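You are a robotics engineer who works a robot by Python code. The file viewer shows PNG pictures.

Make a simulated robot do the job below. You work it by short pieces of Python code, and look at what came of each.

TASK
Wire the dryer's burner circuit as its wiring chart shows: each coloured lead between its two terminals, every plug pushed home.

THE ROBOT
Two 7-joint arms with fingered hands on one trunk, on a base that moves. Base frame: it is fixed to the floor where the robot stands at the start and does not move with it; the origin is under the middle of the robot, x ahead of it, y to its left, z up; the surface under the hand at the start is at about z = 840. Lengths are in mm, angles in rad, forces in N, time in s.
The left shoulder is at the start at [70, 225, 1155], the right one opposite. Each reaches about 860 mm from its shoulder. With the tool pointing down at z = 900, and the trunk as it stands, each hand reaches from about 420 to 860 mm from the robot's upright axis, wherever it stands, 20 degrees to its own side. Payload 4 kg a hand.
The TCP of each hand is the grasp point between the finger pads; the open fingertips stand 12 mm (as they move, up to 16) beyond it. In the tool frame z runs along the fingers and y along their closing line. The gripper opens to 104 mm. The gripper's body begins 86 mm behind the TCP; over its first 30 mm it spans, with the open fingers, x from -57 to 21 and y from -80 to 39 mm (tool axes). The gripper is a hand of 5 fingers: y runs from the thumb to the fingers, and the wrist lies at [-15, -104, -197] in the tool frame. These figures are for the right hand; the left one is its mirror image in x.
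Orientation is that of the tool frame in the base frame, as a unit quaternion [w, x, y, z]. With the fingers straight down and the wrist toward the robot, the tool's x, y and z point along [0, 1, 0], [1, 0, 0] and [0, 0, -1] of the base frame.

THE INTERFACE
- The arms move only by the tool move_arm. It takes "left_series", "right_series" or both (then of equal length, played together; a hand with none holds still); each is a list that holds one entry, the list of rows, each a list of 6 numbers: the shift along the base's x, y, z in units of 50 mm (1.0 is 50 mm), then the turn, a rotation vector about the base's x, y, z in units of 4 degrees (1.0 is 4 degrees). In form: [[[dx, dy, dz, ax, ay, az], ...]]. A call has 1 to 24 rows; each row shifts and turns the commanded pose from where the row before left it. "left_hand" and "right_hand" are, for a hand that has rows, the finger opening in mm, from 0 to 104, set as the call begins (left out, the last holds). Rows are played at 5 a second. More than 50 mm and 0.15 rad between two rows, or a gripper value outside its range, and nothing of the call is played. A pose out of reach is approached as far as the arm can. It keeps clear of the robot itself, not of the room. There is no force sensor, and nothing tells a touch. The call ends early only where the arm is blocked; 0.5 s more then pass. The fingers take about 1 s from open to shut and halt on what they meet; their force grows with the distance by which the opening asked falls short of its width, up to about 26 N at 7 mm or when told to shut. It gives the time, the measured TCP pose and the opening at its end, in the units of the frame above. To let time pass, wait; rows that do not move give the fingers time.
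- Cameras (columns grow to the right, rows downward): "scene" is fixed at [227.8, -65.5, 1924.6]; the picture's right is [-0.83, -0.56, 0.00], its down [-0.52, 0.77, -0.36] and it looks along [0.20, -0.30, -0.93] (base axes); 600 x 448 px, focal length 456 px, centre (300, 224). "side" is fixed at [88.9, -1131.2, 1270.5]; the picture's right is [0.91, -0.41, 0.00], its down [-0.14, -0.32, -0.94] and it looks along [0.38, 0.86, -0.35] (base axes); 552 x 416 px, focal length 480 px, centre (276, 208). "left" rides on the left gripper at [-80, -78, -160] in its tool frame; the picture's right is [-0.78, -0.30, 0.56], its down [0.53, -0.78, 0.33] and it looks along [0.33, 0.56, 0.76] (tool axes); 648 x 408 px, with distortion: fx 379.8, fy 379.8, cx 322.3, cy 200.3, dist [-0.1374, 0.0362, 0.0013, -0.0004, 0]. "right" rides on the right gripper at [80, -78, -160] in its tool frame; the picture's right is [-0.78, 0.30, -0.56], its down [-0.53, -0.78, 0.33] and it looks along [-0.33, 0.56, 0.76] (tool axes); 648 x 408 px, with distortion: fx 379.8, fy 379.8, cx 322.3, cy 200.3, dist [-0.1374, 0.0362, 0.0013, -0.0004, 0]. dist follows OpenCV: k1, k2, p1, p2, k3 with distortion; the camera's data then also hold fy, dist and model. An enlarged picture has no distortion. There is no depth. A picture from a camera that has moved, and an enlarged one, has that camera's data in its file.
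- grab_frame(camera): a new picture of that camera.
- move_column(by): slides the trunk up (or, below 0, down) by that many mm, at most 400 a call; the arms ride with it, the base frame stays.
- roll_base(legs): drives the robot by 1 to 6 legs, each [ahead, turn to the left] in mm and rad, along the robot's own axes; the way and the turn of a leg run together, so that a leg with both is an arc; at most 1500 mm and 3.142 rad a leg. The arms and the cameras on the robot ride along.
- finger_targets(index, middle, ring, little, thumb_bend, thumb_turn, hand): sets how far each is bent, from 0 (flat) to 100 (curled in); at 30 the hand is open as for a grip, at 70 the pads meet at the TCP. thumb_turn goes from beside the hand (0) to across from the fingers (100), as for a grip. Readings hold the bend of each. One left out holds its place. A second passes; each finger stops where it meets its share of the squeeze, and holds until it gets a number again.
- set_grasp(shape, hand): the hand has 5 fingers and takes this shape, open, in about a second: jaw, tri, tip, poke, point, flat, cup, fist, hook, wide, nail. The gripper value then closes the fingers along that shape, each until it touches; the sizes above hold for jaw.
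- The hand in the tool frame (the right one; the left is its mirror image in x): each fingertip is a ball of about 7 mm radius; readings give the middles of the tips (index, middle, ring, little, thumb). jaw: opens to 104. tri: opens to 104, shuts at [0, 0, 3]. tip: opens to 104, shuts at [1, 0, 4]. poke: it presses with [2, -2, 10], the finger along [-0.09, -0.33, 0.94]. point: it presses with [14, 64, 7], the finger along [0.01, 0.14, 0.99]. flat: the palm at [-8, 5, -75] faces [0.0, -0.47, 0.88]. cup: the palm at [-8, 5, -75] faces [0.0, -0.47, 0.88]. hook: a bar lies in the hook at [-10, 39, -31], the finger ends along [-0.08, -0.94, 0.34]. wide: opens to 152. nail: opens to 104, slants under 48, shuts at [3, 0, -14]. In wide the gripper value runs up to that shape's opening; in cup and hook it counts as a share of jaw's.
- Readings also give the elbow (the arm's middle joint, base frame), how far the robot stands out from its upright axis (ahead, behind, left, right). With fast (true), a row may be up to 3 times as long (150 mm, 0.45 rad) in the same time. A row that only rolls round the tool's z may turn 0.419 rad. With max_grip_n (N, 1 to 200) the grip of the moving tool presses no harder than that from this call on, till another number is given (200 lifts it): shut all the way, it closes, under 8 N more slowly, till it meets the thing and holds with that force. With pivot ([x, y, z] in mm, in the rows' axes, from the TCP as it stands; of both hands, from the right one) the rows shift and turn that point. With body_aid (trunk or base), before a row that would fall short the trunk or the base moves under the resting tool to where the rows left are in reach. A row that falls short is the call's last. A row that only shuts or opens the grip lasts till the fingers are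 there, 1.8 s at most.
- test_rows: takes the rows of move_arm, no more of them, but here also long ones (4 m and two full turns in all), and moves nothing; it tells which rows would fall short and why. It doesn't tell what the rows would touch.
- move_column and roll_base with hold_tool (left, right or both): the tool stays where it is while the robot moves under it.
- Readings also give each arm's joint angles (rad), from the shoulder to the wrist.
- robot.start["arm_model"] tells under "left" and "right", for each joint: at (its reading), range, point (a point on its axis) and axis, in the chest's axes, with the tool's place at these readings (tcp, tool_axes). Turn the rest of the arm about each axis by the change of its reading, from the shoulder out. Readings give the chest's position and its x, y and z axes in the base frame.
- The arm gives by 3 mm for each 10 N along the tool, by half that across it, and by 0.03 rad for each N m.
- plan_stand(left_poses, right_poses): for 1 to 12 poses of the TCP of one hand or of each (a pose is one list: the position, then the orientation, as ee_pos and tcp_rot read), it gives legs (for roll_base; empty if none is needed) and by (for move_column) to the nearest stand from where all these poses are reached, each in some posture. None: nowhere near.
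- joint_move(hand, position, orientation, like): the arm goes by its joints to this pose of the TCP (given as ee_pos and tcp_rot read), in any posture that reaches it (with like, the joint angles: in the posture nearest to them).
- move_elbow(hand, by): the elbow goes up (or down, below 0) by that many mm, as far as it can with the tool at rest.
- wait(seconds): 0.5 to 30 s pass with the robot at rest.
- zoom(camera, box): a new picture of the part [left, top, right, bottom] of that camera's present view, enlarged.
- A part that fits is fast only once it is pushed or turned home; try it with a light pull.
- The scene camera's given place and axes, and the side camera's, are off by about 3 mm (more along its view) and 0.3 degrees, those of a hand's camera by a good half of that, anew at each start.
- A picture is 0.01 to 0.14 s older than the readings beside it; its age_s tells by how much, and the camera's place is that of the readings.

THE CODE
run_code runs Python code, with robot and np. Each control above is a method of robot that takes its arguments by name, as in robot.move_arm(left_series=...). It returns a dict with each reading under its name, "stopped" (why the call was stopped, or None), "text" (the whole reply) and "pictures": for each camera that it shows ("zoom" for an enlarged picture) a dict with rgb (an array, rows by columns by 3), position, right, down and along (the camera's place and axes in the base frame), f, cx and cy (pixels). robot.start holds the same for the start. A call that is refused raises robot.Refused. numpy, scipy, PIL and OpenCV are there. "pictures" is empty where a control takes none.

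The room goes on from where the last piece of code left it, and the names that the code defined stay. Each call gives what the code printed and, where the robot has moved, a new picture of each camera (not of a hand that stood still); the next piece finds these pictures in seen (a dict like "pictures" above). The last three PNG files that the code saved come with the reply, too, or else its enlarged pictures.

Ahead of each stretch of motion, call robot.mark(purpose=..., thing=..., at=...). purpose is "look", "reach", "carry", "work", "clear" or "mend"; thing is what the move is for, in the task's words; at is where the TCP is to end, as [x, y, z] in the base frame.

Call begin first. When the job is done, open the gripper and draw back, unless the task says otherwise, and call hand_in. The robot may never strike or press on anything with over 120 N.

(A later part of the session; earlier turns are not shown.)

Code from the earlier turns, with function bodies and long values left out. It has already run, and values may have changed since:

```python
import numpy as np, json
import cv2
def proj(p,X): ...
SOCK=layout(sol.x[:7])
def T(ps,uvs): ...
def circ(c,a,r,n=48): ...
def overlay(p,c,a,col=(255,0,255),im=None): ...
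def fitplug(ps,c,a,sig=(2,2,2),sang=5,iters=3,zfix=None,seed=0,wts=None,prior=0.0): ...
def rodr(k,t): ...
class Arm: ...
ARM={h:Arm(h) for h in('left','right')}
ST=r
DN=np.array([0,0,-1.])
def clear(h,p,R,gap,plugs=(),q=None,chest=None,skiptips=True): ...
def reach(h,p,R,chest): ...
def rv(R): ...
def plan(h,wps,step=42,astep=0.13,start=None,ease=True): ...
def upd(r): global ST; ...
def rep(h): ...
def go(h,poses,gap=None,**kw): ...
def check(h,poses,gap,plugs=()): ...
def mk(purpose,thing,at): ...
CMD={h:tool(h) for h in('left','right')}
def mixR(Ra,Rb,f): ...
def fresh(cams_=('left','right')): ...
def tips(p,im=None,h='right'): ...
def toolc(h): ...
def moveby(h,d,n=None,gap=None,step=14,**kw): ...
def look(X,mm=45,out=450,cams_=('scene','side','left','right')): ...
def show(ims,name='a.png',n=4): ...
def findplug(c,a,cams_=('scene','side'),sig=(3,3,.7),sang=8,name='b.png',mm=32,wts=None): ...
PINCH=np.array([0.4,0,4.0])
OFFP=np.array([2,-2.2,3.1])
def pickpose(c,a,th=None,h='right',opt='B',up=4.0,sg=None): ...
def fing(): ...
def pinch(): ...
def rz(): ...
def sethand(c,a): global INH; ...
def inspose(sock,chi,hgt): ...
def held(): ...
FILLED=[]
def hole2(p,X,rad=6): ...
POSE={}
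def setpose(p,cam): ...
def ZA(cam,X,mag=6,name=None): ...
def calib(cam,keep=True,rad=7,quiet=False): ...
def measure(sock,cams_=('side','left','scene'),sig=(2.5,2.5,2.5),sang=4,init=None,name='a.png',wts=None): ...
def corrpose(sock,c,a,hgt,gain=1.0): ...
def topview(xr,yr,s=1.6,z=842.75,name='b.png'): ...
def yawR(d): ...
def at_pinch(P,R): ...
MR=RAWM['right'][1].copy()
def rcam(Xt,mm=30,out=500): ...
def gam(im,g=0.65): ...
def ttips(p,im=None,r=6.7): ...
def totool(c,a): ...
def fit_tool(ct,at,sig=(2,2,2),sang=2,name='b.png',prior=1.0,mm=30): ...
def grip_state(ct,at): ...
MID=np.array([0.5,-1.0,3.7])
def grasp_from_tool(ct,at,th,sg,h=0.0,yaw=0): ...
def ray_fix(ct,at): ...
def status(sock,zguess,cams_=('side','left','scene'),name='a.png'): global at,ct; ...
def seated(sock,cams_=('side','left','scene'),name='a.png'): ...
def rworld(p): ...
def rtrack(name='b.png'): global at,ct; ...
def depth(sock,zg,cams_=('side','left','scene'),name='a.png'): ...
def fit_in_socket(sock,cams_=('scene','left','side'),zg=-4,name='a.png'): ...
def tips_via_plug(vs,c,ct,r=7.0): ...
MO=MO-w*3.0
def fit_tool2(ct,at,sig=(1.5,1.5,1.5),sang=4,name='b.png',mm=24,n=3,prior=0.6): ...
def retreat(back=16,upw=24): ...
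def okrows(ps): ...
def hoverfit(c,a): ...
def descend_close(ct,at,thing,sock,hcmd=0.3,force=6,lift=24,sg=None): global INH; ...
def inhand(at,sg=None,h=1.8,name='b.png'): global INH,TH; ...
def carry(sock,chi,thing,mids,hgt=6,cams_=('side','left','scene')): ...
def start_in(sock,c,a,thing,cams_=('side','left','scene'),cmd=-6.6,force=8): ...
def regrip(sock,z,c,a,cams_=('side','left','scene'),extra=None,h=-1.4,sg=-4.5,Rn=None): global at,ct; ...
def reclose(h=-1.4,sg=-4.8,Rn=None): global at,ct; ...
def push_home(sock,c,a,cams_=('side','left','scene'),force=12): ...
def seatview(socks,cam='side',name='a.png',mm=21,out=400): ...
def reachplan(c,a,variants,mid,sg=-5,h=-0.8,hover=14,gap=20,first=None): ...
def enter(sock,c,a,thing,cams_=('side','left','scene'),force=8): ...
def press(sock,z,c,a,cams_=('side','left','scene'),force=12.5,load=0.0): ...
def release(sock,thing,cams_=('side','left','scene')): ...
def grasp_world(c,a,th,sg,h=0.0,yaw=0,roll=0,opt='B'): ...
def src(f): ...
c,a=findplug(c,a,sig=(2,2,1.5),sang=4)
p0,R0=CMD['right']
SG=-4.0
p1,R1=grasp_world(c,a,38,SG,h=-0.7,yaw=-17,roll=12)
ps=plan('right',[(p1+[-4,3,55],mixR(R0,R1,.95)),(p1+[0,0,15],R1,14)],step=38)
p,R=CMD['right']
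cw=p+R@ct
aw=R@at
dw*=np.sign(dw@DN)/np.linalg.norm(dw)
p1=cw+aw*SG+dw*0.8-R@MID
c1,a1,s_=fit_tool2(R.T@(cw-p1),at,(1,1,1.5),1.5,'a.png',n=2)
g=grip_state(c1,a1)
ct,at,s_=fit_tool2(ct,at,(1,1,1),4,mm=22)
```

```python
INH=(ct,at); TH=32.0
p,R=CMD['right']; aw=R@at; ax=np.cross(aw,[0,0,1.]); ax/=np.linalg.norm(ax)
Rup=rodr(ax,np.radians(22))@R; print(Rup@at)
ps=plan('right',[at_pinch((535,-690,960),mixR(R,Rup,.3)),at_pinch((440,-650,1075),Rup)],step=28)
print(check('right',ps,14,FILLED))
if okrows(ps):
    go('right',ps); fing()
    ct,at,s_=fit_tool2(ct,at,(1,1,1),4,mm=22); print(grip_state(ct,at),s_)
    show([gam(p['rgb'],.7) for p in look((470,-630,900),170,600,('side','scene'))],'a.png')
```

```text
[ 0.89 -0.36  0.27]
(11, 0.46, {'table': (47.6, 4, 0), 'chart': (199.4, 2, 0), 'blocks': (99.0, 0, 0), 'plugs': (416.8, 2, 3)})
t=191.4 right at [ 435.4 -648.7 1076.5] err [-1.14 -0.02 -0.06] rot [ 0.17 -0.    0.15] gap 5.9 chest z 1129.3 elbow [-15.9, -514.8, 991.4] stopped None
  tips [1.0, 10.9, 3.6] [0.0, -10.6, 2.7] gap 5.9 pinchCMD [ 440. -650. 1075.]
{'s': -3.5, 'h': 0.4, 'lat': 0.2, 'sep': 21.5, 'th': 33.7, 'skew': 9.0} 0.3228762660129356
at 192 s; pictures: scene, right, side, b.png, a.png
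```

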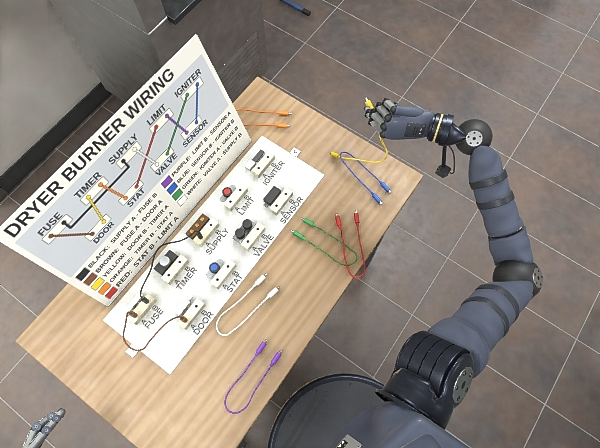

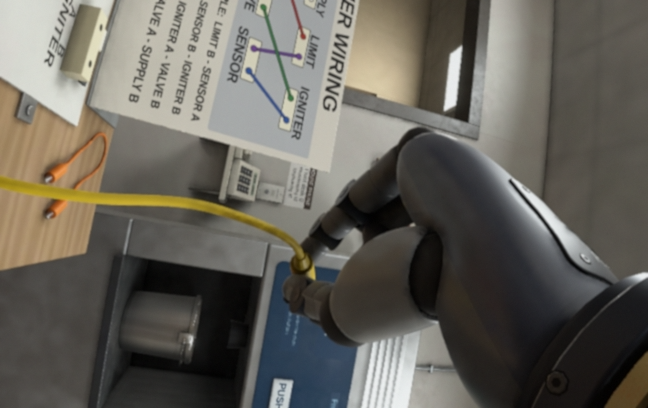

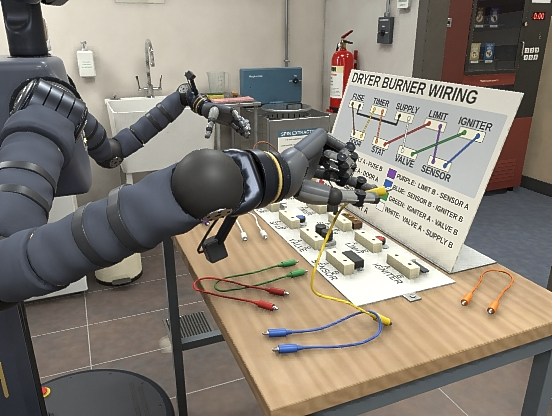

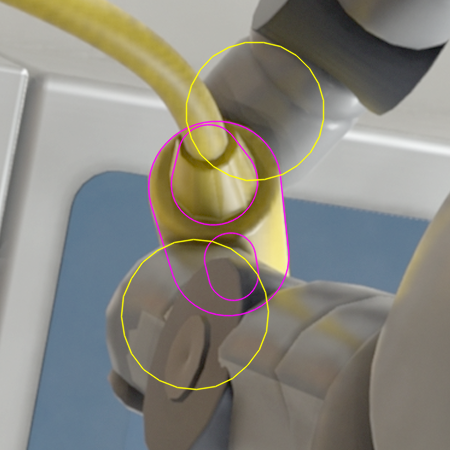

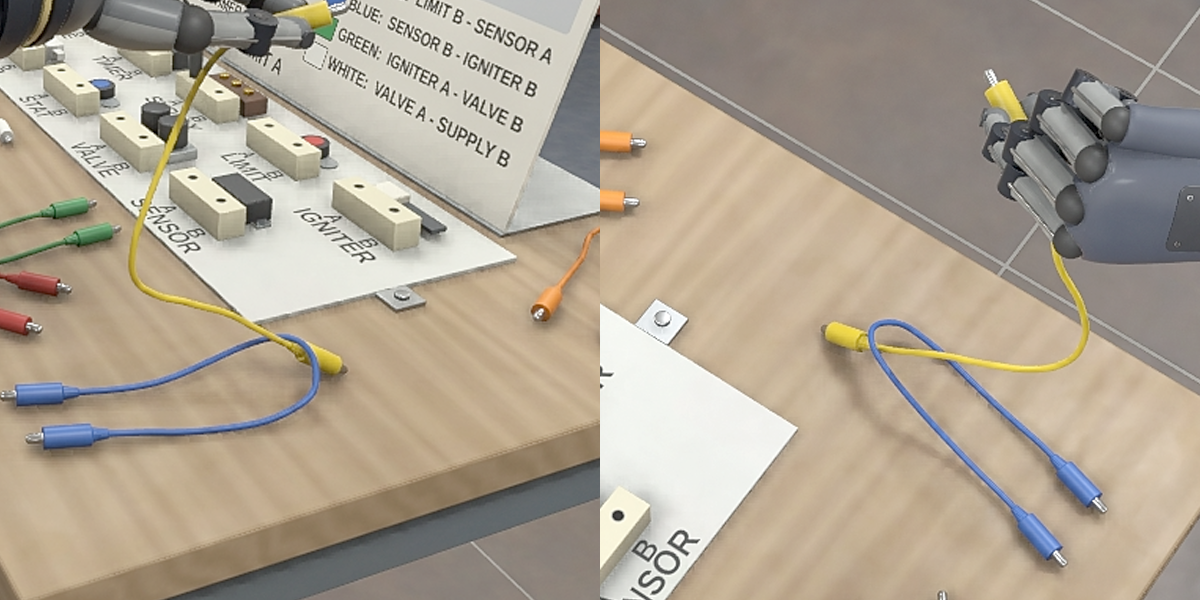

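```python
ps=plan('right',[at_pinch((375,-650,1105),Rup)],step=18)
if okrows(ps):
    go('right',ps); fing()
    ct,at,s_=fit_tool2(ct,at,(.6,.6,.6),3,mm=22); print(grip_state(ct,at),s_)
    show([gam(p['rgb'],.7) for p in look((430,-630,900),170,600,('side','scene'))],'a.png')
```

```text
t=193.1 right at [ 369.8 -650.3 1107.2] err [-1.74 -1.62  0.64] rot [ 0.24 -0.01  0.07] gap 5.9 chest z 1129.1 elbow [-42.9, -501.6, 984.7] stopped None
  tips [1.0, 10.9, 3.6] [0.0, -10.6, 2.7] gap 5.9 pinchCMD [ 375. -650. 1105.]
{'s': -3.5, 'h': 0.6, 'lat': 0.2, 'sep': 21.5, 'th': 33.3, 'skew': 8.7} 0.3213996702116362
at 193 s; pictures: scene, right, side, b.png, a.png
```

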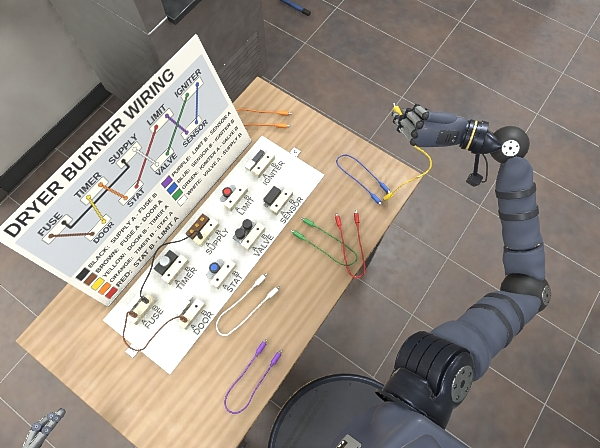

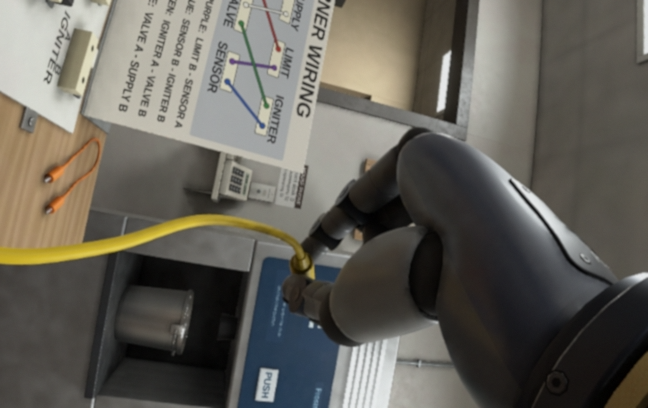

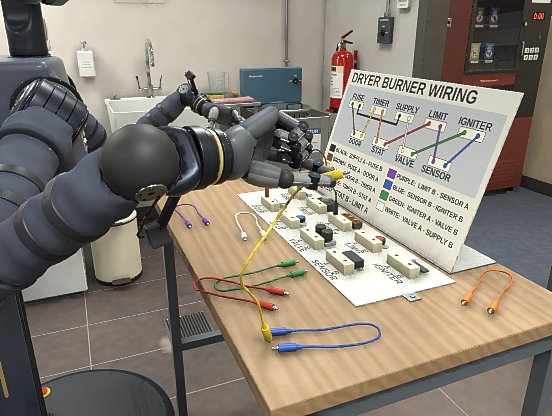

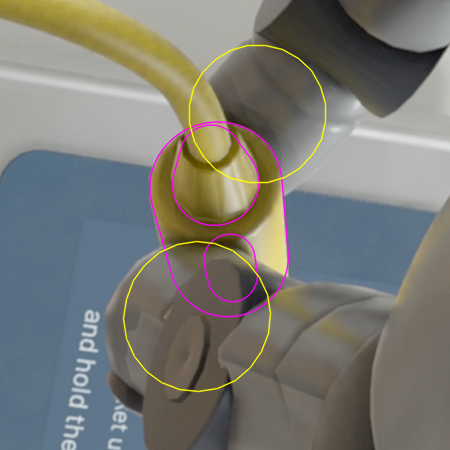

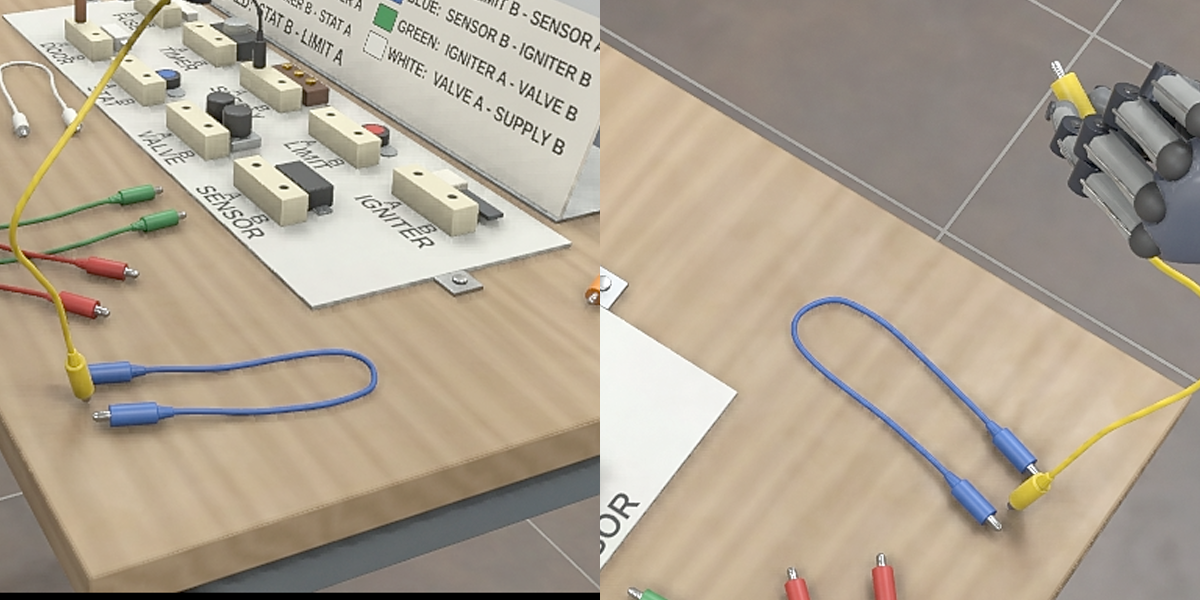

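```python
INH=(ct,at); TH=33.3
p0,R0=CMD['right']
for chi in(30,45,60):
    p2,R2=inspose('DOOR B',chi,6); pe,Re=inspose('DOOR B',chi,-9.3)
    wps=[at_pinch((400,-580,1135),mixR(R0,R2,.22)),at_pinch((470,-400,1120),mixR(R0,R2,.75)),at_pinch((490,-330,1080),mixR(R0,R2,.95))]
    ps=plan('right',wps,step=30); ps2=plan('right',[at_pinch((520,-200,990),R2),(p2+[0,-8,14],R2),(p2,R2,8)],start=ps[-1],step=40,ease=False)
    print(chi,np.degrees(np.linalg.norm(rv(R2@R0.T))).round(),check('right',ps+ps2,14,FILLED),clear('right',pe,Re,22,FILLED))
    print(okrows((ps+ps2+[(pe-[0,0,10],Re)])[1::2]+[(pe-[0,0,10],Re)]))
```

```text
30 142.0 (31, 0.02, {'table': (59.3, 1, 30), 'chart': (164.3, 1, 30), 'blocks': (32.6, 1, 30), 'plugs': (17.3, 3, 30), 'ik': (28, np.float64(17.9), np.float64(0.08))}) {'table': (43.8, 1), 'chart': (158.8, 1), 'blocks': (20.6, 1), 'plugs': (14.0, 3)}
True
45 135.0 (30, 0.02, {'table': (59.3, 1, 29), 'chart': (158.1, 1, 29), 'blocks': (30.8, 1, 29), 'plugs': (20.2, 3, 29), 'ik': (28, np.float64(5.0), np.float64(0.02))}) {'table': (43.8, 1), 'chart': (152.1, 1), 'blocks': (17.5, 1), 'plugs': (18.1, 3)}
True
60 128.0 (29, 0.02, {'table': (59.3, 1, 28), 'chart': (151.0, 2, 28), 'blocks': (29.3, 1, 28), 'plugs': (23.6, 3, 28)}) {'table': (43.8, 1), 'chart': (145.7, 2), 'blocks': (14.6, 1), 'plugs': (22.6, 3)}
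True
at 193 s; pictures: scene, side
```

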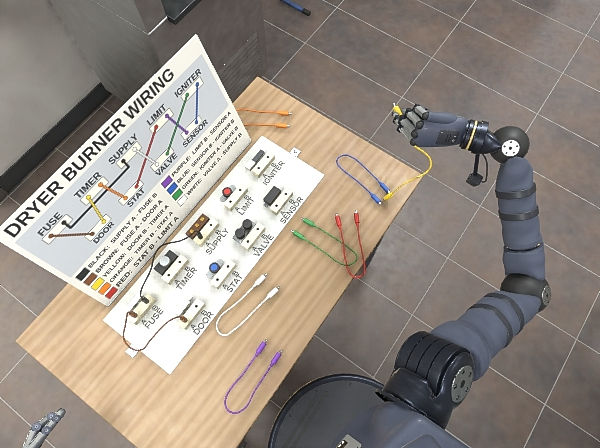

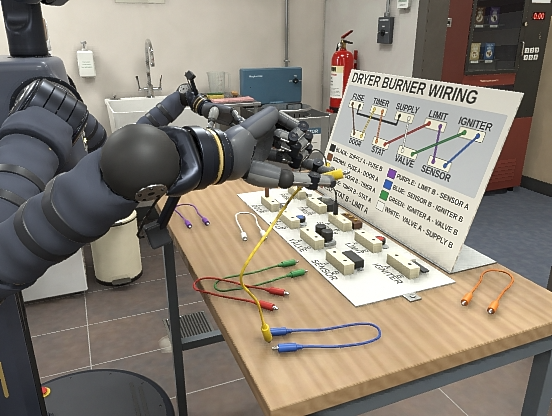

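```python
p2,R2=inspose('DOOR B',55,6)
wps=[at_pinch((395,-610,1140),mixR(R0,R2,.15)),at_pinch((450,-470,1135),mixR(R0,R2,.55)),at_pinch((490,-350,1115),mixR(R0,R2,.88))]
ps=plan('right',wps,step=28)
if okrows(ps):
    mk('carry','yellow lead plug',p2); go('right',ps); fing()
    ct,at,s_=fit_tool2(ct,at,(.7,.7,.7),4,mm=22); print(grip_state(ct,at),s_)
    show([gam(p['rgb'],.7) for p in look((480,-340,980),200,500,('side','scene','left'))],'a.png')
```

```text
t=197.4 right at [ 488.4 -352.5 1118.7] err [-0.49 -0.75  0.26] rot [ 0.02  0.09 -0.11] gap 5.8 chest z 1128.8 elbow [112.4, -552.9, 1161.0] stopped None
  tips [1.0, 10.9, 3.6] [0.0, -10.6, 2.7] gap 5.8 pinchCMD [ 490. -350. 1115.]
{'s': -3.4, 'h': 1.0, 'lat': 0.3, 'sep': 21.5, 'th': 34.9, 'skew': 9.8} 0.31664311957701924
at 200 s; pictures: scene, right, side, b.png, a.png
```

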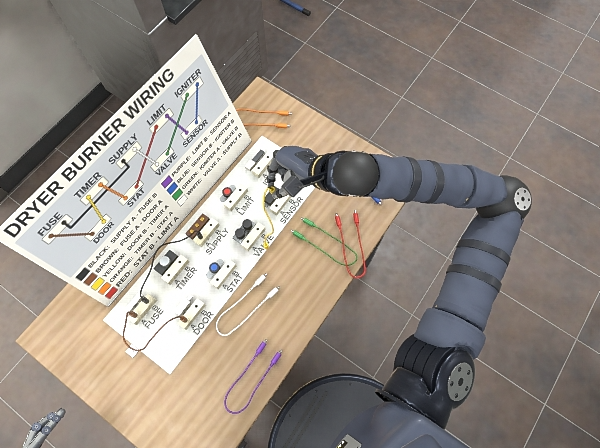

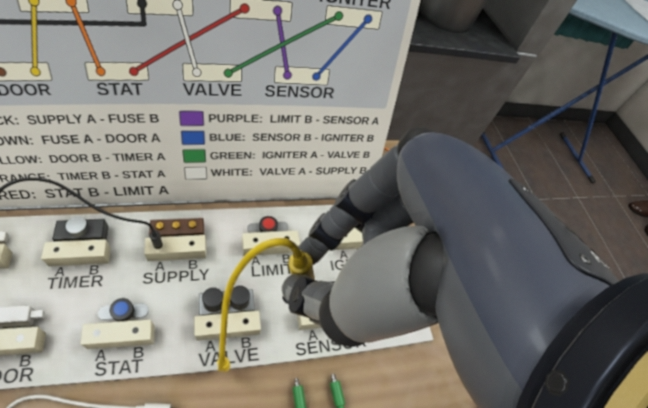

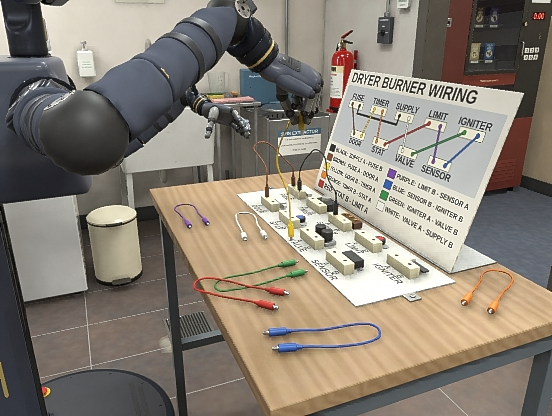

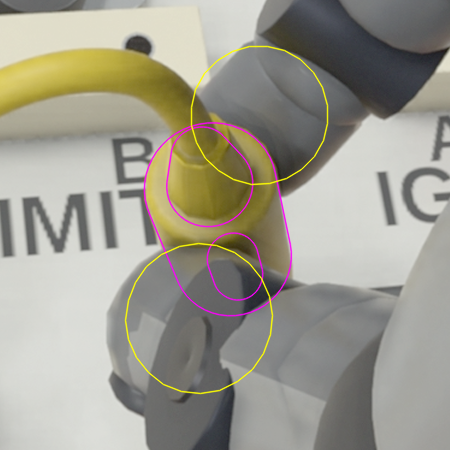

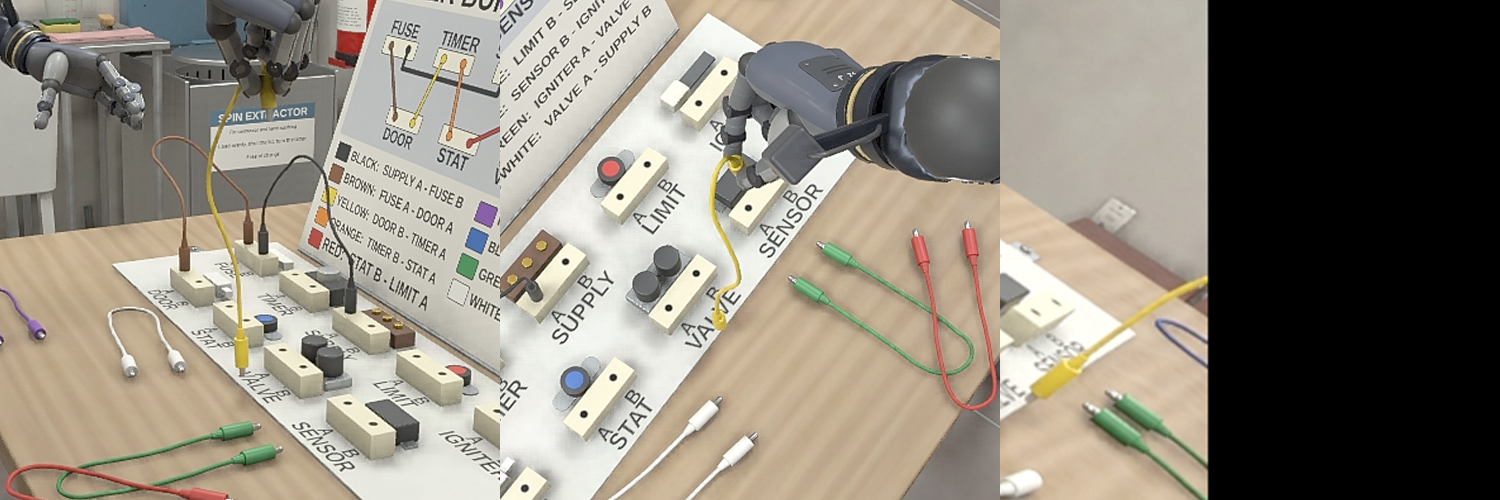

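```python
vs=look((480,-340,980),200,500,('side','scene'))
X=T(vs,[(241,352),(219,321)]); print(X)
X=X[0] if isinstance(X,tuple) else X
cf,af=findplug(np.array(X),DN,sig=(4,4,4),sang=10,name='a.png',mm=40); print(cf+af*22.3)
```

```text
(array([ 491.84, -301.64,  874.51]), [0.34, 0.34])
plug [ 492.32 -302.32  874.55] az -57.3 el -86.3 score 0.37
[ 493.09 -303.52  852.3 ]
at 200 s; pictures: a.png
```

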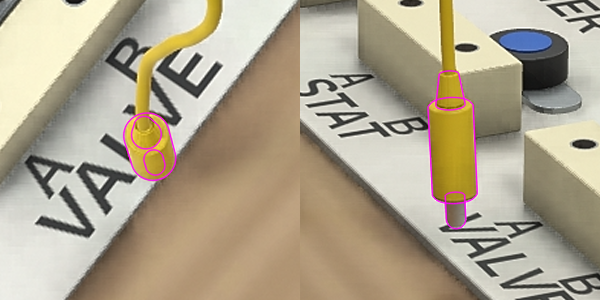

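```python
def carry(sock,chi,thing,mids,hgt=6,cams_=('side','left','scene'),step=32,**kw):
    p2,R2=inspose(sock,chi,hgt); p0,R0=CMD['right']
    pe,Re=inspose(sock,chi,-9.3); print('at home',clear('right',pe,Re,22,FILLED))
    P2=p2+R2@PINCH; back=np.array(mids[-1][0],float)-P2; back[2]=0; back*=min(1,10/np.linalg.norm(back))
    wps=[at_pinch(P,m if isinstance(m,np.ndarray) else mixR(R0,R2,m)) for P,m in mids]
    wps+=[at_pinch(P2+back+[0,0,14],mixR(wps[-1][1],R2,0.9)),(p2,R2,8)]
    ps=plan('right',wps,step=step,astep=0.13); print(check('right',ps,14,FILLED))
    if not okrows(ps): return None
    mk('carry',thing,p2); go('right',ps,**kw); fing()
    if 'left' in cams_: calib('left')
    return measure(sock,cams_)
INH=(ct,at); TH=34.9
r_=carry('DOOR B',55,'yellow lead plug',[((473,-350,1099),.4),((478,-270,1088),.8),((494,-190,1040),1.),((525,-120,965),1.)],gap=0,max_grip_n=6)
if r_ is not None:
    c,a=r_; ct,at,s_=fit_tool2(ct,at,(.7,.7,.7),4,mm=22); print(grip_state(ct,at),s_)
```

```text
at home {'table': (42.5, 14), 'chart': (148.3, 2), 'blocks': (15.0, 1), 'plugs': (21.5, 3)}
(16, 0.02, {'table': (57.8, 14, 15), 'chart': (153.5, 2, 15), 'blocks': (29.2, 1, 15), 'plugs': (22.9, 3, 15)})
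t=203.3 right at [541.3 -97.3 901.8] err [-2.83  1.2   1.61] rot [ 0.3  -0.02 -0.06] gap 4.5 chest z 1130.2 elbow [325.1, -412.2, 1224.2] stopped None
  tips [0.9, 9.6, 4.5] [1.2, -13.4, 3.4] gap 4.5 pinchCMD [545.21 -96.06 897.18]
calib left 7 holes [-0.01 -0.02 -0.46  0.01  0.03  0.05] res 0.08
tip-socket [-3.91  1.16  6.7 ] lean deg (tip toward x,y) [-5.98 -1.53] score 0.14
{'s': -3.4, 'h': 0.6, 'lat': 1.3, 'sep': 23.0, 'th': 34.7, 'skew': 6.0} 0.3231375508130554
at 203 s; pictures: scene, right, side, a.png, b.png
```

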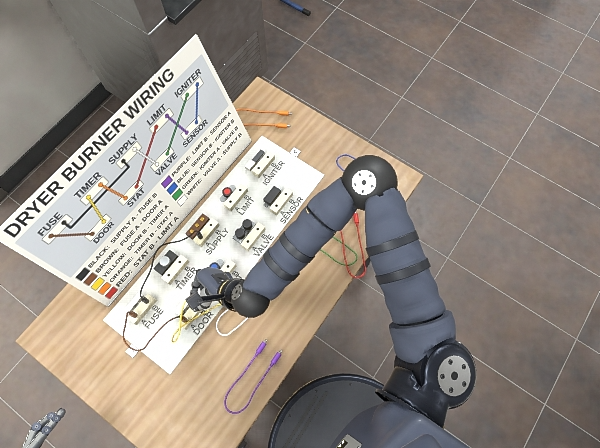

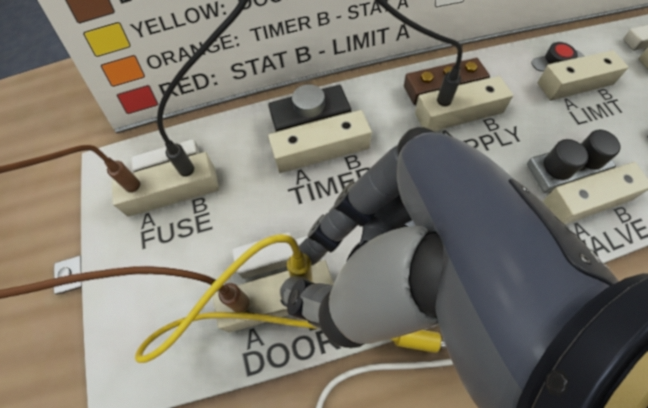

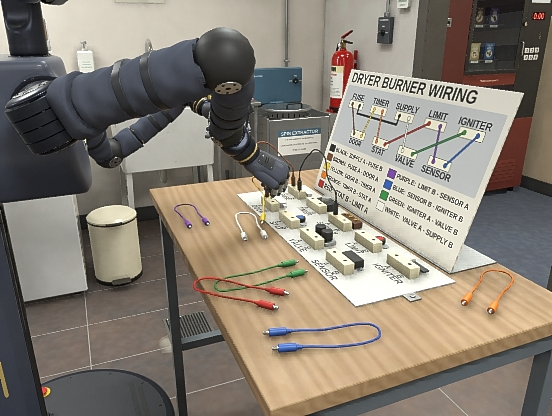

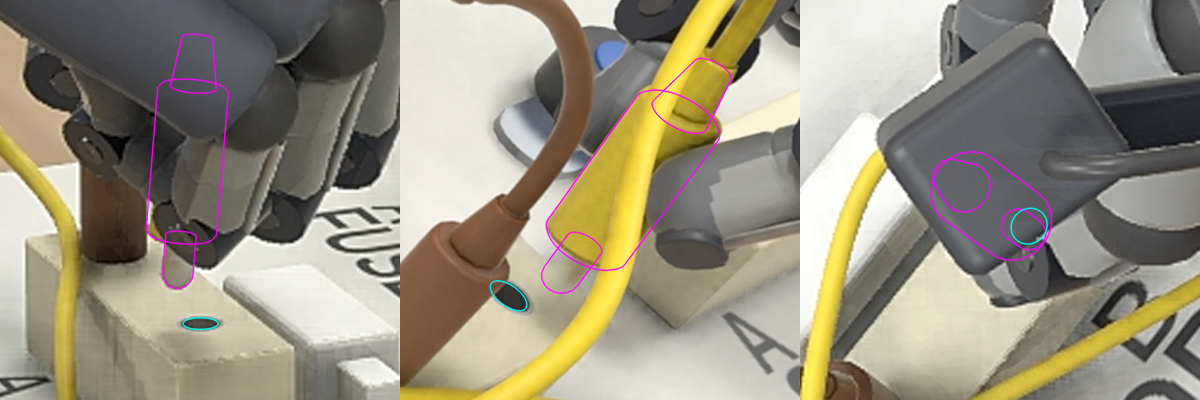

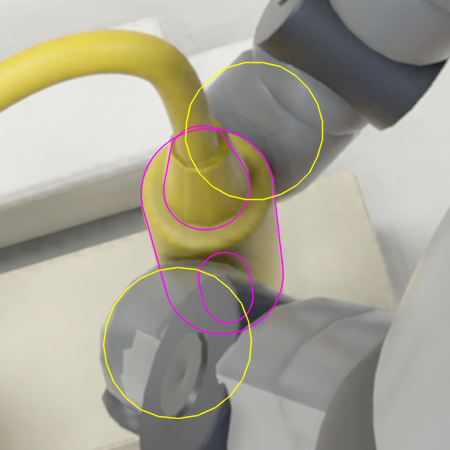

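```python
def rpose():
    """right camera's pose from the sockets it sees"""
    calib('right',False)
    A=POSE['right'][1]@MR.T; o=POSE['right'][0]-A@MO
    return o,A
o,A=rpose(); p,R=CMD['right']; print('tool vs CMD-OFFP',o-(p-OFFP),np.degrees(rv(A@R.T)))
cw=o+A@ct; aw=A@at; print('from right cam',cw+aw*22.3-SOCK['DOOR B'],np.degrees(aw[:2]))
c,a=measure('DOOR B',('side','left','right'),sig=(1.5,1.5,1.5),sang=3,init=(c,a),wts=[0.25,1,1])
POSE.pop('right')
```

```text
calib right 6 holes [-1.4  -1.99 -1.41  0.23 -0.09  0.22] res 0.19
tool vs CMD-OFFP [-0.05 -1.01 -0.97] [ 0.45 -0.29  0.11]
from right cam [-1.71  1.23  5.  ] [-2.64  2.77]
tip-socket [-3.91  1.82  6.27] lean deg (tip toward x,y) [-6.77  3.86] score 0.16
at 203 s; pictures: a.png
```

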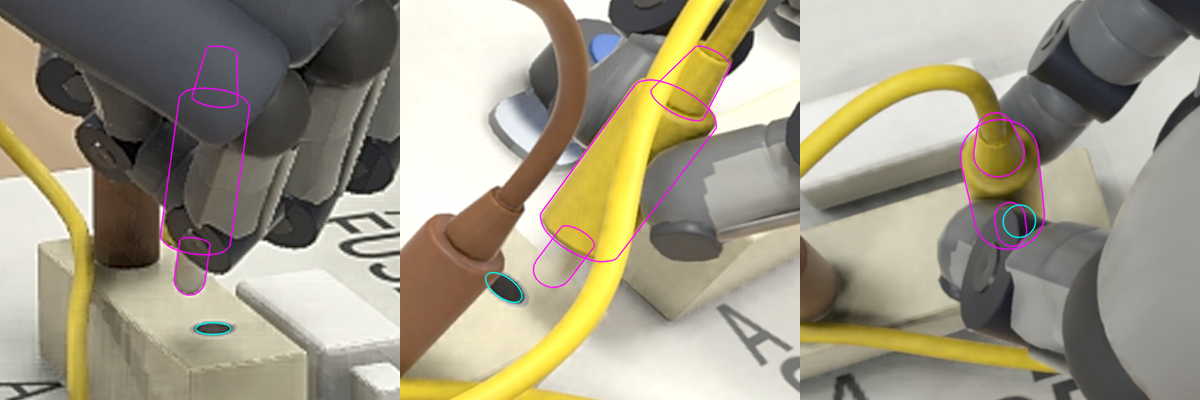

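```python
WT={'side':1,'left':1,'scene':1,'right':1}
def measure(sock,cams_=('side','left','scene'),sig=(2.5,2.5,2.5),sang=4,init=None,name='a.png',wts=None):
    if 'right' in cams_: calib('right',False,quiet=True)
    c,a=init or held(); vs=look(c-[0,0,6],34,400,cams_); POSE.pop('right',None)
    c,a,s_=fitplug(vs,c,a,sig,sang,wts=wts or [WT[k] for k in cams_])
    tip=c+a*22.3; print('tip-socket',tip-SOCK[sock],'lean deg (tip toward x,y)',np.degrees(a[:2]),'score',round(s_,2))
    ims=[]
    for p in vs:
        im=overlay(p,c,a,im=(255*(p['rgb']/255.)**0.8).astype(np.uint8))
        cv2.polylines(im,[np.round((proj(p,circ(SOCK[sock],DN,3.0,24))-.5)*16).astype(np.int32)],True,(0,255,255),1,cv2.LINE_AA,4); ims.append(im)
    show(ims,name); return c,a
WT['side']=0.25; CS=('side','left','right')
a=a+np.radians([0.5,-0.8,0]); a/=np.linalg.norm(a); c=SOCK['DOOR B']+[-3.9,1.6,6.3]-a*22.3
p,R=corrpose('DOOR B',c,a,1.5)
if okrows([(p,R),(p-[0,0,20],R)]):
    r_=start_in('DOOR B',c,a,'yellow lead plug',CS)
```

```text
right hand would fall short: row 2 (row 2: joint 1, 2 at its end (1 is at the shoulder); short by 12.0 mm and 0.0 rad; another posture of the arm reaches the last pose; with body_aid the robot looks for a place from which the rows are in reach)
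right fingertips at the last pose, as now bent (base frame): [[553.0, -101.0, 872.0],
at 203 s; pictures: scene, side
```

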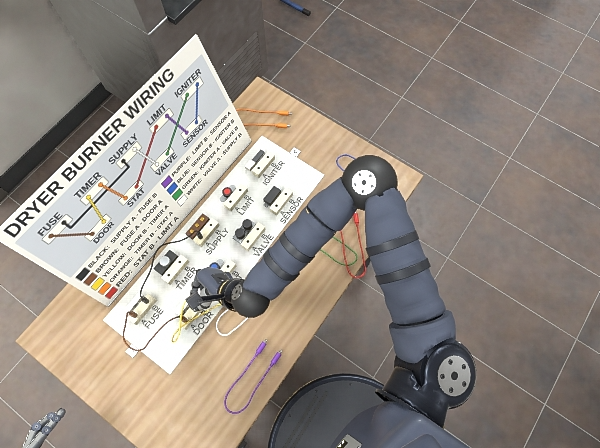

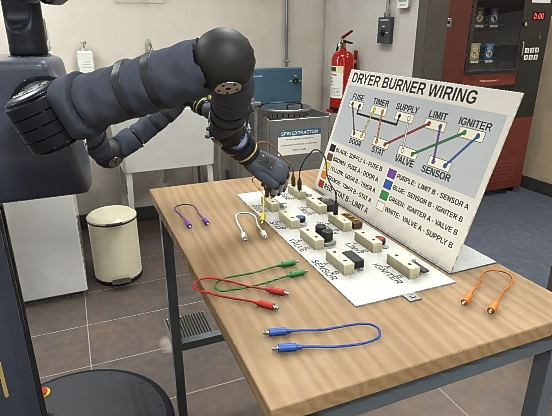

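```python
mk('carry','yellow lead plug',CMD['right'][0])
r=robot.move_column(by=135,hold_tool='both'); upd(r); print(r['stopped'],ST['chest position'],ST['right_joint angles']); rep('right'); fing()
calib('left',False)
c,a=measure('DOOR B',CS,sig=(2,2,2),sang=2,init=(c,a))
ct,at,s_=fit_tool2(ct,at,(.7,.7,.7),3,mm=22); print(grip_state(ct,at),s_)
p,R=corrpose('DOOR B',c,a,1.5); print(okrows([(p,R),(p-[0,0,22],R)]))
```

```text
None [-0.2, 0.3, 1152.7] [-1.159, 2.55, 0.78, 2.1, 0.684, -0.881, 2.827]
t=204.4 right at [541.9 -98.8 901.6] err [-2.23 -0.3   1.41] rot [ 0.3  -0.02 -0.06] gap 4.5 chest z 1152.7 elbow [330.7, -400.2, 1251.6] stopped None
  tips [0.9, 9.6, 4.5] [1.2, -13.4, 3.4] gap 4.5 pinchCMD [545.21 -96.06 897.18]
calib left 7 holes [-0.19 -1.79 -3.65  0.07  0.31 -0.03] res 0.09
tip-socket [-4.47  1.77  5.65] lean deg (tip toward x,y) [-7.17  3.58] score 0.15
{'s': -3.5, 'h': 0.6, 'lat': 1.2, 'sep': 23.0, 'th': 34.4, 'skew': 5.8} 0.31249057133777025
right hand would fall short: row 1, 2 (row 1: joint 1, 2 at its end (1 is at the shoulder); short by 4.0 mm and 0.122 rad; another posture of the arm reaches the last pose; with body_aid the robot looks for a place from which the rows are in reach)
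right fingertips at the last pose, as now bent (base frame): [[553.0, -101.0, 872
False
at 204 s; pictures: scene, side, a.png, b.png
```

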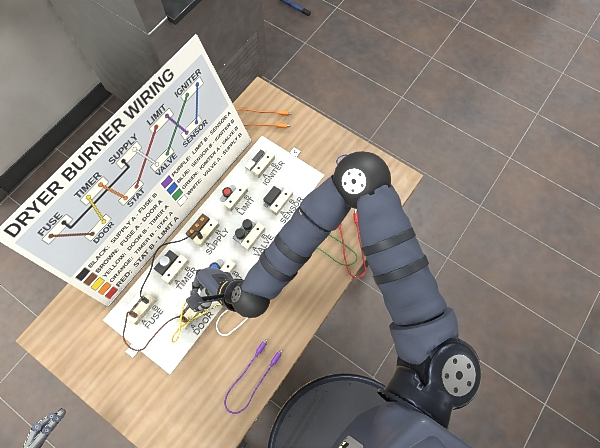

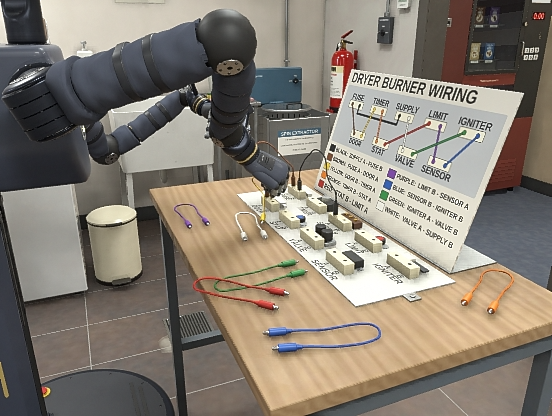

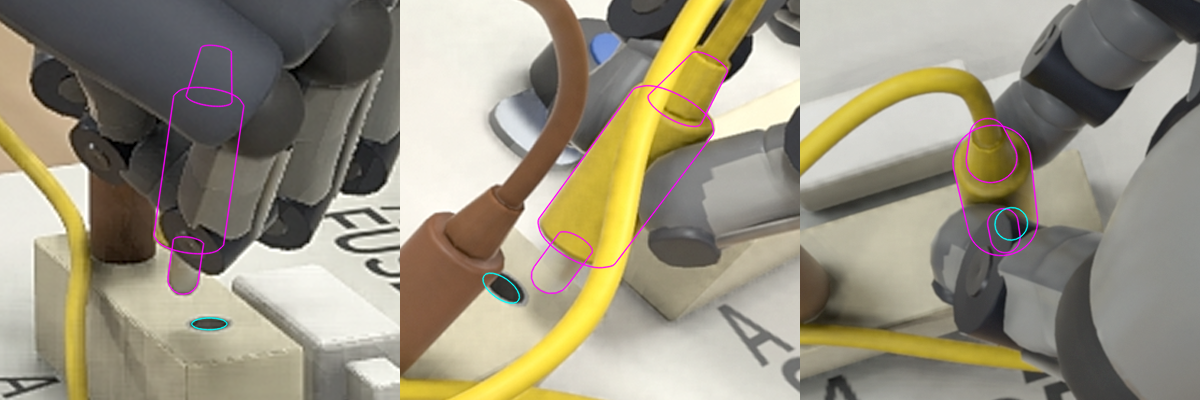

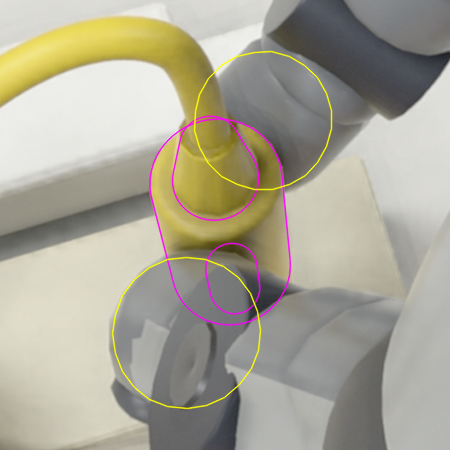

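```python
A_=ARM['right']
def jac(q):
    t,R,ps,ax=A_.fk(q); return np.vstack([np.cross(ax,t-ps).T,np.array(ax).T*200]),t,R,ps
def selfmotion(q,sgn,n=60,st=0.05):
    q=np.array(q,float); J,t0,R0_,ps=jac(q); out=[]; prev=None
    for i in range(n):
        J,t,R,ps=jac(q); v=np.linalg.svd(J)[2][-1]
        if prev is None:
            dz=A_.fk(q+v*1e-3)[2][3][2]-ps[3][2]; v=v*np.sign(dz)*sgn
        elif v@prev<0: v=-v
        prev=v; q=q+v*st
        for k in range(3):
            J,t,R,ps=jac(q); q=q+np.linalg.pinv(J)@np.r_[t0-t,rv(R0_@R.T)*200]
        out.append((q.copy(),ps[3].copy(),np.minimum(q-A_.lo,A_.hi-q).min()))
    return out
ch=np.array(ST['chest position'])
for q,e,m in selfmotion(ST['right_joint angles'],-1,80)[3::6]: print(np.round(q,2),(e+ch).round(),round(m,2))
```

```text
[-1.25  2.48  0.89  2.1   0.69 -0.95  2.73] [ 330. -414. 1227.] -0.1
[-1.4   2.41  1.08  2.1   0.69 -1.04  2.59] [ 324. -432. 1188.] -0.25
[-1.56  2.36  1.28  2.1   0.68 -1.13  2.47] [ 317. -444. 1149.] -0.41
[-1.74  2.34  1.48  2.1   0.66 -1.21  2.36] [ 309. -449. 1111.] -0.58
[-1.91  2.34  1.68  2.1   0.62 -1.28  2.25] [ 299. -449. 1074.] -0.76
[-2.08  2.36  1.88  2.1   0.59 -1.36  2.14] [ 289. -443. 1037.] -0.93
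[-2.24  2.41  2.08  2.1   0.54 -1.43  2.02] [ 277. -431.  999.] -1.09
[-2.39  2.49  2.26  2.1   0.47 -1.5   1.89] [ 264. -411.  962.] -1.24
[-2.53  2.6   2.44  2.1   0.4  -1.57  1.75] [ 249. -383.  925.] -1.37
[-2.63  2.73  2.59  2.1   0.3  -1.63  1.59] [ 234. -346.  893.] -1.48
[-2.72  2.88  2.72  2.1   0.2  -1.67  1.41] [ 219. -302.  868.] -1.56
[-2.78  3.04  2.84  2.1   0.09 -1.7   1.23] [ 205. -252.  852.] -1.62
[-2.82  3.21  2.96  2.1  -0.03 -1.7   1.05] [ 193. -199.  847.] -1.67
at 204 s; pictures: none, as the robot has not moved
```

```python
for q,e,m in selfmotion(ST['right_joint angles'],1,120)[1::8]: print(np.round(q,2),(e+ch).round(),round(m,2))
print(np.round(A_.ax,2)[:3],np.round(A_.p,0)[:3],A_.q0)
p,R=corrpose('DOOR B',c,a,1.5)
for dz in(0,110):
  for yw in(0,15,30,-20):
    Q=rodr(np.array([0,0,1.]),np.radians(yw)); R_=Q@R; p_=SOCK['DOOR B']+Q@(p-SOCK['DOOR B'])-[0,0,15]
    b=reach('right',p_,R_,ch+[0,0,dz]); print(dz,yw,None if b is None else (round(b[0],2),np.round(b[1],2)))
```

```text
[-1.12  2.59  0.73  2.1   0.68 -0.85  2.88] [ 335. -387. 1265.] -0.02
[-0.99  2.75  0.54  2.1   0.61 -0.72  3.12] [ 336. -341. 1309.] -0.18
[-0.9   2.92  0.39  2.1   0.5  -0.61  3.4 ] [ 334. -290. 1340.] -0.4
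[-0.84  3.08  0.27  2.1   0.34 -0.54  3.69] [ 328. -241. 1358.] -0.69
[-0.81  3.22  0.18  2.1   0.15 -0.5   4.  ] [ 321. -195. 1365.] -1.0
[-0.79  3.36  0.09  2.1  -0.04 -0.49  4.31] [ 312. -152. 1365.] -1.31
[-0.78  3.5   0.    2.1  -0.24 -0.51  4.61] [ 302. -109. 1358.] -1.61
[-0.79  3.65 -0.1   2.1  -0.41 -0.57  4.92] [ 289.  -65. 1341.] -1.92
[-0.83  3.83 -0.23  2.1  -0.55 -0.65  5.21] [ 273.  -19. 1313.] -2.2
[-0.91  4.01 -0.41  2.1  -0.64 -0.77  5.46] [ 255.   22. 1273.] -2.46
[-1.06  4.16 -0.65  2.1  -0.68 -0.88  5.66] [ 238.   50. 1228.] -2.66
[-1.27  4.26 -0.93  2.1  -0.69 -0.98  5.8 ] [ 225.   65. 1188.] -2.8
[-1.51  4.31 -1.22  2.1  -0.69 -1.05  5.91] [ 215.   72. 1154.] -2.91
[-1.76  4.33 -1.51  2.1  -0.68 -1.12  6.  ] [ 207.   75. 1125.] -3.0
[-2.01  4.33 -1.8   2.1  -0.66 -1.18  6.09] [ 200.   74. 1096.] -3.08
[[ 0.   -1.    0.  ]
 [-0.98  0.   -0.18]
 [ 0.05 -0.96 -0.27]] [[  70. -155.    0.]
 [  70. -225.    0.]
 [  75. -320.  -26.]] [ 0.18  1.29  0.65  2.02  1.42 -1.83  0.28]
0 0 (np.float64(0.4), array([ 0.53,  0.54, -0.75,  2.11,  0.18, -1.48,  1.73]))
0 15 (np.float64(0.44), array([ 0.54,  0.63, -0.7 ,  2.07,  0.43, -1.26,  1.48]))
0 30 (np.float64(0.54), array([ 0.57,  0.68, -0.66,  1.98,  0.73, -1.1 ,  1.15]))
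0 -20 (np.float64(0.36), array([ 0.25, -0.04, -0.43,  2.08, -0.46, -1.63,  1.44]))
110 0 (np.float64(0.59), array([ 0.21,  0.36, -0.58,  1.92, -0.05, -1.17,  1.54]))
110 15 (np.float64(0.64), array([ 0.24,  0.45, -0.55,  1.88,  0.26, -1.02,  1.25]))
110 30 (np.float64(0.73), array([ 0.32,  0.52, -0.55,  1.79,  0.61, -0.92,  0.91]))
110 -20 (np.float64(0.6), array([ 0.2 ,  0.21, -0.63,  1.89, -0.38, -1.41,  1.83]))
at 204 s; pictures: none, as the robot has not moved
```

```python
q0=np.array(ST['right_joint angles'])
def bestmargin(p_,R_,q,chest):
    q=np.array(q,float)
    for k in range(30):
        J,t,R1_,ps=jac(q); e=np.r_[p_-chest-t,rv(R_@R1_.T)*200]; d=np.linalg.pinv(J)@e; q=q+d*min(1,0.1/np.abs(d).max())
    L=selfmotion(q,1,25,0.04)+selfmotion(q,-1,25,0.04); return max(L,key=lambda x:x[2])
for dz in(0,-30):
  for yw in(0,15,25,35,45,55):
    Q=rodr(np.array([0,0,1.]),np.radians(yw)); R_=Q@R; S=SOCK['DOOR B']+OFFP; p_=S+Q@(p-S)-[0,0,20]
    q,e,m=bestmargin(p_,R_,q0,ch+[0,0,dz]); print(dz,yw,round(m,2),np.round(q,2),clear('right',p_+[0,0,9],R_,22,FILLED))
```

```text
0 0 -0.07 [-1.22  2.64  0.71  2.11  0.44 -1.01  3.01] {'table': (45.8, 14), 'chart': (150.1, 1), 'blocks': (19.4, 14), 'plugs': (21.2, 3)}
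0 15 -0.01 [-1.17  2.57  0.62  2.07  0.27 -0.71  2.91] {'table': (45.8, 14), 'chart': (145.4, 2), 'blocks': (15.5, 14), 'plugs': (25.5, 3)}
0 25 0.01 [-1.13  2.55  0.56  2.01  0.13 -0.5   2.91] {'table': (45.8, 14), 'chart': (141.9, 2), 'blocks': (15.4, 14), 'plugs': (28.4, 3)}
0 35 0.02 [-1.13  2.54  0.53  1.93 -0.07 -0.29  2.97] {'table': (45.8, 14), 'chart': (139.5, 8), 'blocks': (15.5, 14), 'plugs': (31.1, 3)}
0 45 -0.02 [-1.17  2.49  0.59  1.84 -0.27 -0.08  3.  ] {'table': (45.8, 14), 'chart': (135.1, 14), 'blocks': (16.7, 14), 'plugs': (28.8, 0)}
0 55 -0.0 [-1.15  2.56  0.52  1.73  0.77  0.18  1.9 ] {'table': (45.8, 14), 'chart': (126.5, 14), 'blocks': (17.8, 1), 'plugs': (25.5, 0)}
-30 0 -0.03 [-1.17  2.59  0.76  2.14  0.53 -1.02  2.92] {'table': (45.8, 14), 'chart': (150.1, 1), 'blocks': (19.4, 14), 'plugs': (21.2, 3)}
-30 15 0.04 [-1.11  2.52  0.67  2.1   0.4  -0.71  2.78] {'table': (45.8, 14), 'chart': (145.4, 2), 'blocks': (15.5, 14), 'plugs': (25.5, 3)}
-30 25 0.07 [-1.08  2.5   0.62  2.04  0.33 -0.49  2.71] {'table': (45.8, 14), 'chart': (141.9, 2), 'blocks': (15.4, 14), 'plugs': (28.4, 3)}
-30 35 0.08 [-1.07  2.49  0.58  1.96  0.25 -0.27  2.65] {'table': (45.8, 14), 'chart': (139.5, 8), 'blocks': (15.5, 14), 'plugs': (31.1, 3)}
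-30 45 0.07 [-1.08  2.49  0.57  1.87  0.02 -0.05  2.75] {'table': (45.8, 14), 'chart': (135.1, 14), 'blocks': (16.7, 14), 'plugs': (28.8, 0)}
-30 55 0.05 [-1.1   2.52  0.57  1.76  0.28  0.17  2.39] {'table': (45.8, 14), 'chart': (126.5, 14), 'blocks': (17.8, 1), 'plugs': (25.5, 0)}
at 204 s; pictures: none, as the robot has not moved
```

```python
p0,R0=CMD['right']
for yw in(15,25,35):
    Q=rodr(np.array([0,0,1.]),np.radians(yw)); R_=Q@R; S=SOCK['DOOR B']+OFFP; p_=S+Q@(p-S)
    ps=plan('right',[(p_+[0,0,3],R_)],step=8,ease=False)+[(p_-[0,0,k],R_) for k in(0,5,10,15,20,23)]
    print(yw,len(ps),okrows(ps))
for dz in(-50,-80,-110):
  for yw in(10,20,30):
    Q=rodr(np.array([0,0,1.]),np.radians(yw)); R_=Q@R; p_=S+Q@(p-S)-[0,0,22]
    q,e,m=bestmargin(p_,R_,q0,ch+[0,0,dz]); print(dz,yw,round(m,2),np.round(q,2))
```

```text
right hand would fall short: row 8 (row 8: joint 1, 2 at its end (1 is at the shoulder); short by 4.0 mm and 0.0 rad; another posture of the arm reaches the last pose; with body_aid the robot looks for a place from which the rows are in reach)
right fingertips at the last pose, as now bent (base frame): [[554.0, -98.0, 871.0], [
15 9 False
25 10 True
35 11 True
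-50 10 0.05 [-1.1   2.51  0.73  2.14  0.51 -0.81  2.76]
-50 20 0.09 [-1.06  2.48  0.67  2.09  0.46 -0.6   2.65]
-50 30 0.11 [-1.05  2.46  0.63  2.02  0.44 -0.37  2.52]
-80 10 0.1 [-1.06  2.46  0.8   2.16  0.63 -0.83  2.63]
-80 20 0.13 [-1.02  2.43  0.74  2.11  0.63 -0.61  2.48]
-80 30 0.15 [-1.    2.42  0.68  2.04  0.69 -0.39  2.28]
-110 10 0.13 [-1.    2.43  0.85  2.17  0.76 -0.84  2.53]
-110 20 0.17 [-0.97  2.39  0.79  2.12  0.79 -0.63  2.34]
-110 30 0.19 [-0.96  2.37  0.75  2.05  0.93 -0.42  2.06]
at 204 s; pictures: scene, side
```

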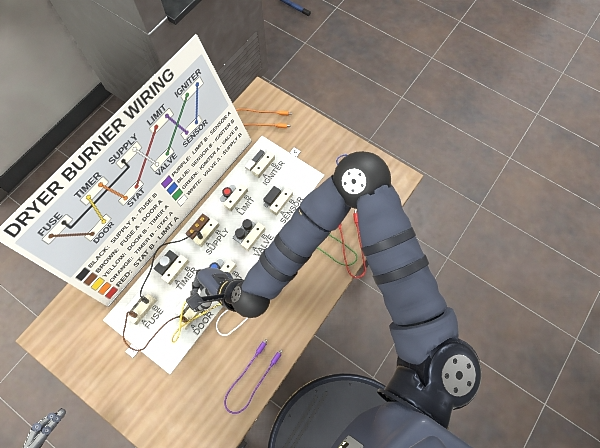

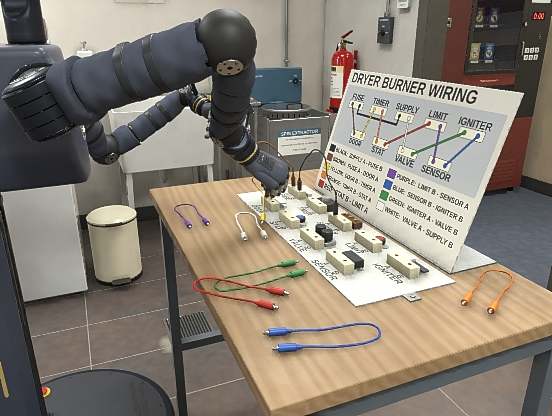

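```python
Q=rodr(np.array([0,0,1.]),np.radians(30)); R_=Q@R; p_=S+Q@(p-S)+[0,0,3]
ps=plan('right',[(p_,R_)],step=8,ease=False)
if okrows(ps+[(p_-[0,0,k],R_) for k in(10,20,26)]):
    mk('carry','yellow lead plug',p_); go('right',ps); fing(); print(ST['right_joint angles'])
    calib('left')
    c,a=measure('DOOR B',CS,sig=(1.5,1.5,1.5),sang=2.5,init=(SOCK['DOOR B']+[0,0,26.8],DN))
    ct,at,s_=fit_tool2(ct,at,(.7,.7,.7),3,mm=22); print(grip_state(ct,at),s_)
```

```text
t=205.7 right at [543.7 -98.2 901.2] err [-2.85  0.1   1.75] rot [ 0.09  0.11 -0.03] gap 4.5 chest z 1152.7 elbow [309.7, -429.7, 1246.2] stopped None
  tips [0.9, 9.6, 4.5] [1.2, -13.4, 3.4] gap 4.5 pinchCMD [546.69 -95.62 896.46]
[-1.152, 2.424, 0.691, 2.009, 0.394, -0.41, 2.498]
calib left 4 holes [ 0.19  0.17  0.05  0.01 -0.02 -0.  ] res 0.05
tip-socket [-0.81 -0.39  5.53] lean deg (tip toward x,y) [-0.31 -0.63] score 0.22
{'s': -3.3, 'h': 0.6, 'lat': 1.2, 'sep': 23.0, 'th': 34.9, 'skew': 5.9} 0.3103309804115531
at 206 s; pictures: scene, right, side, a.png, b.png
```

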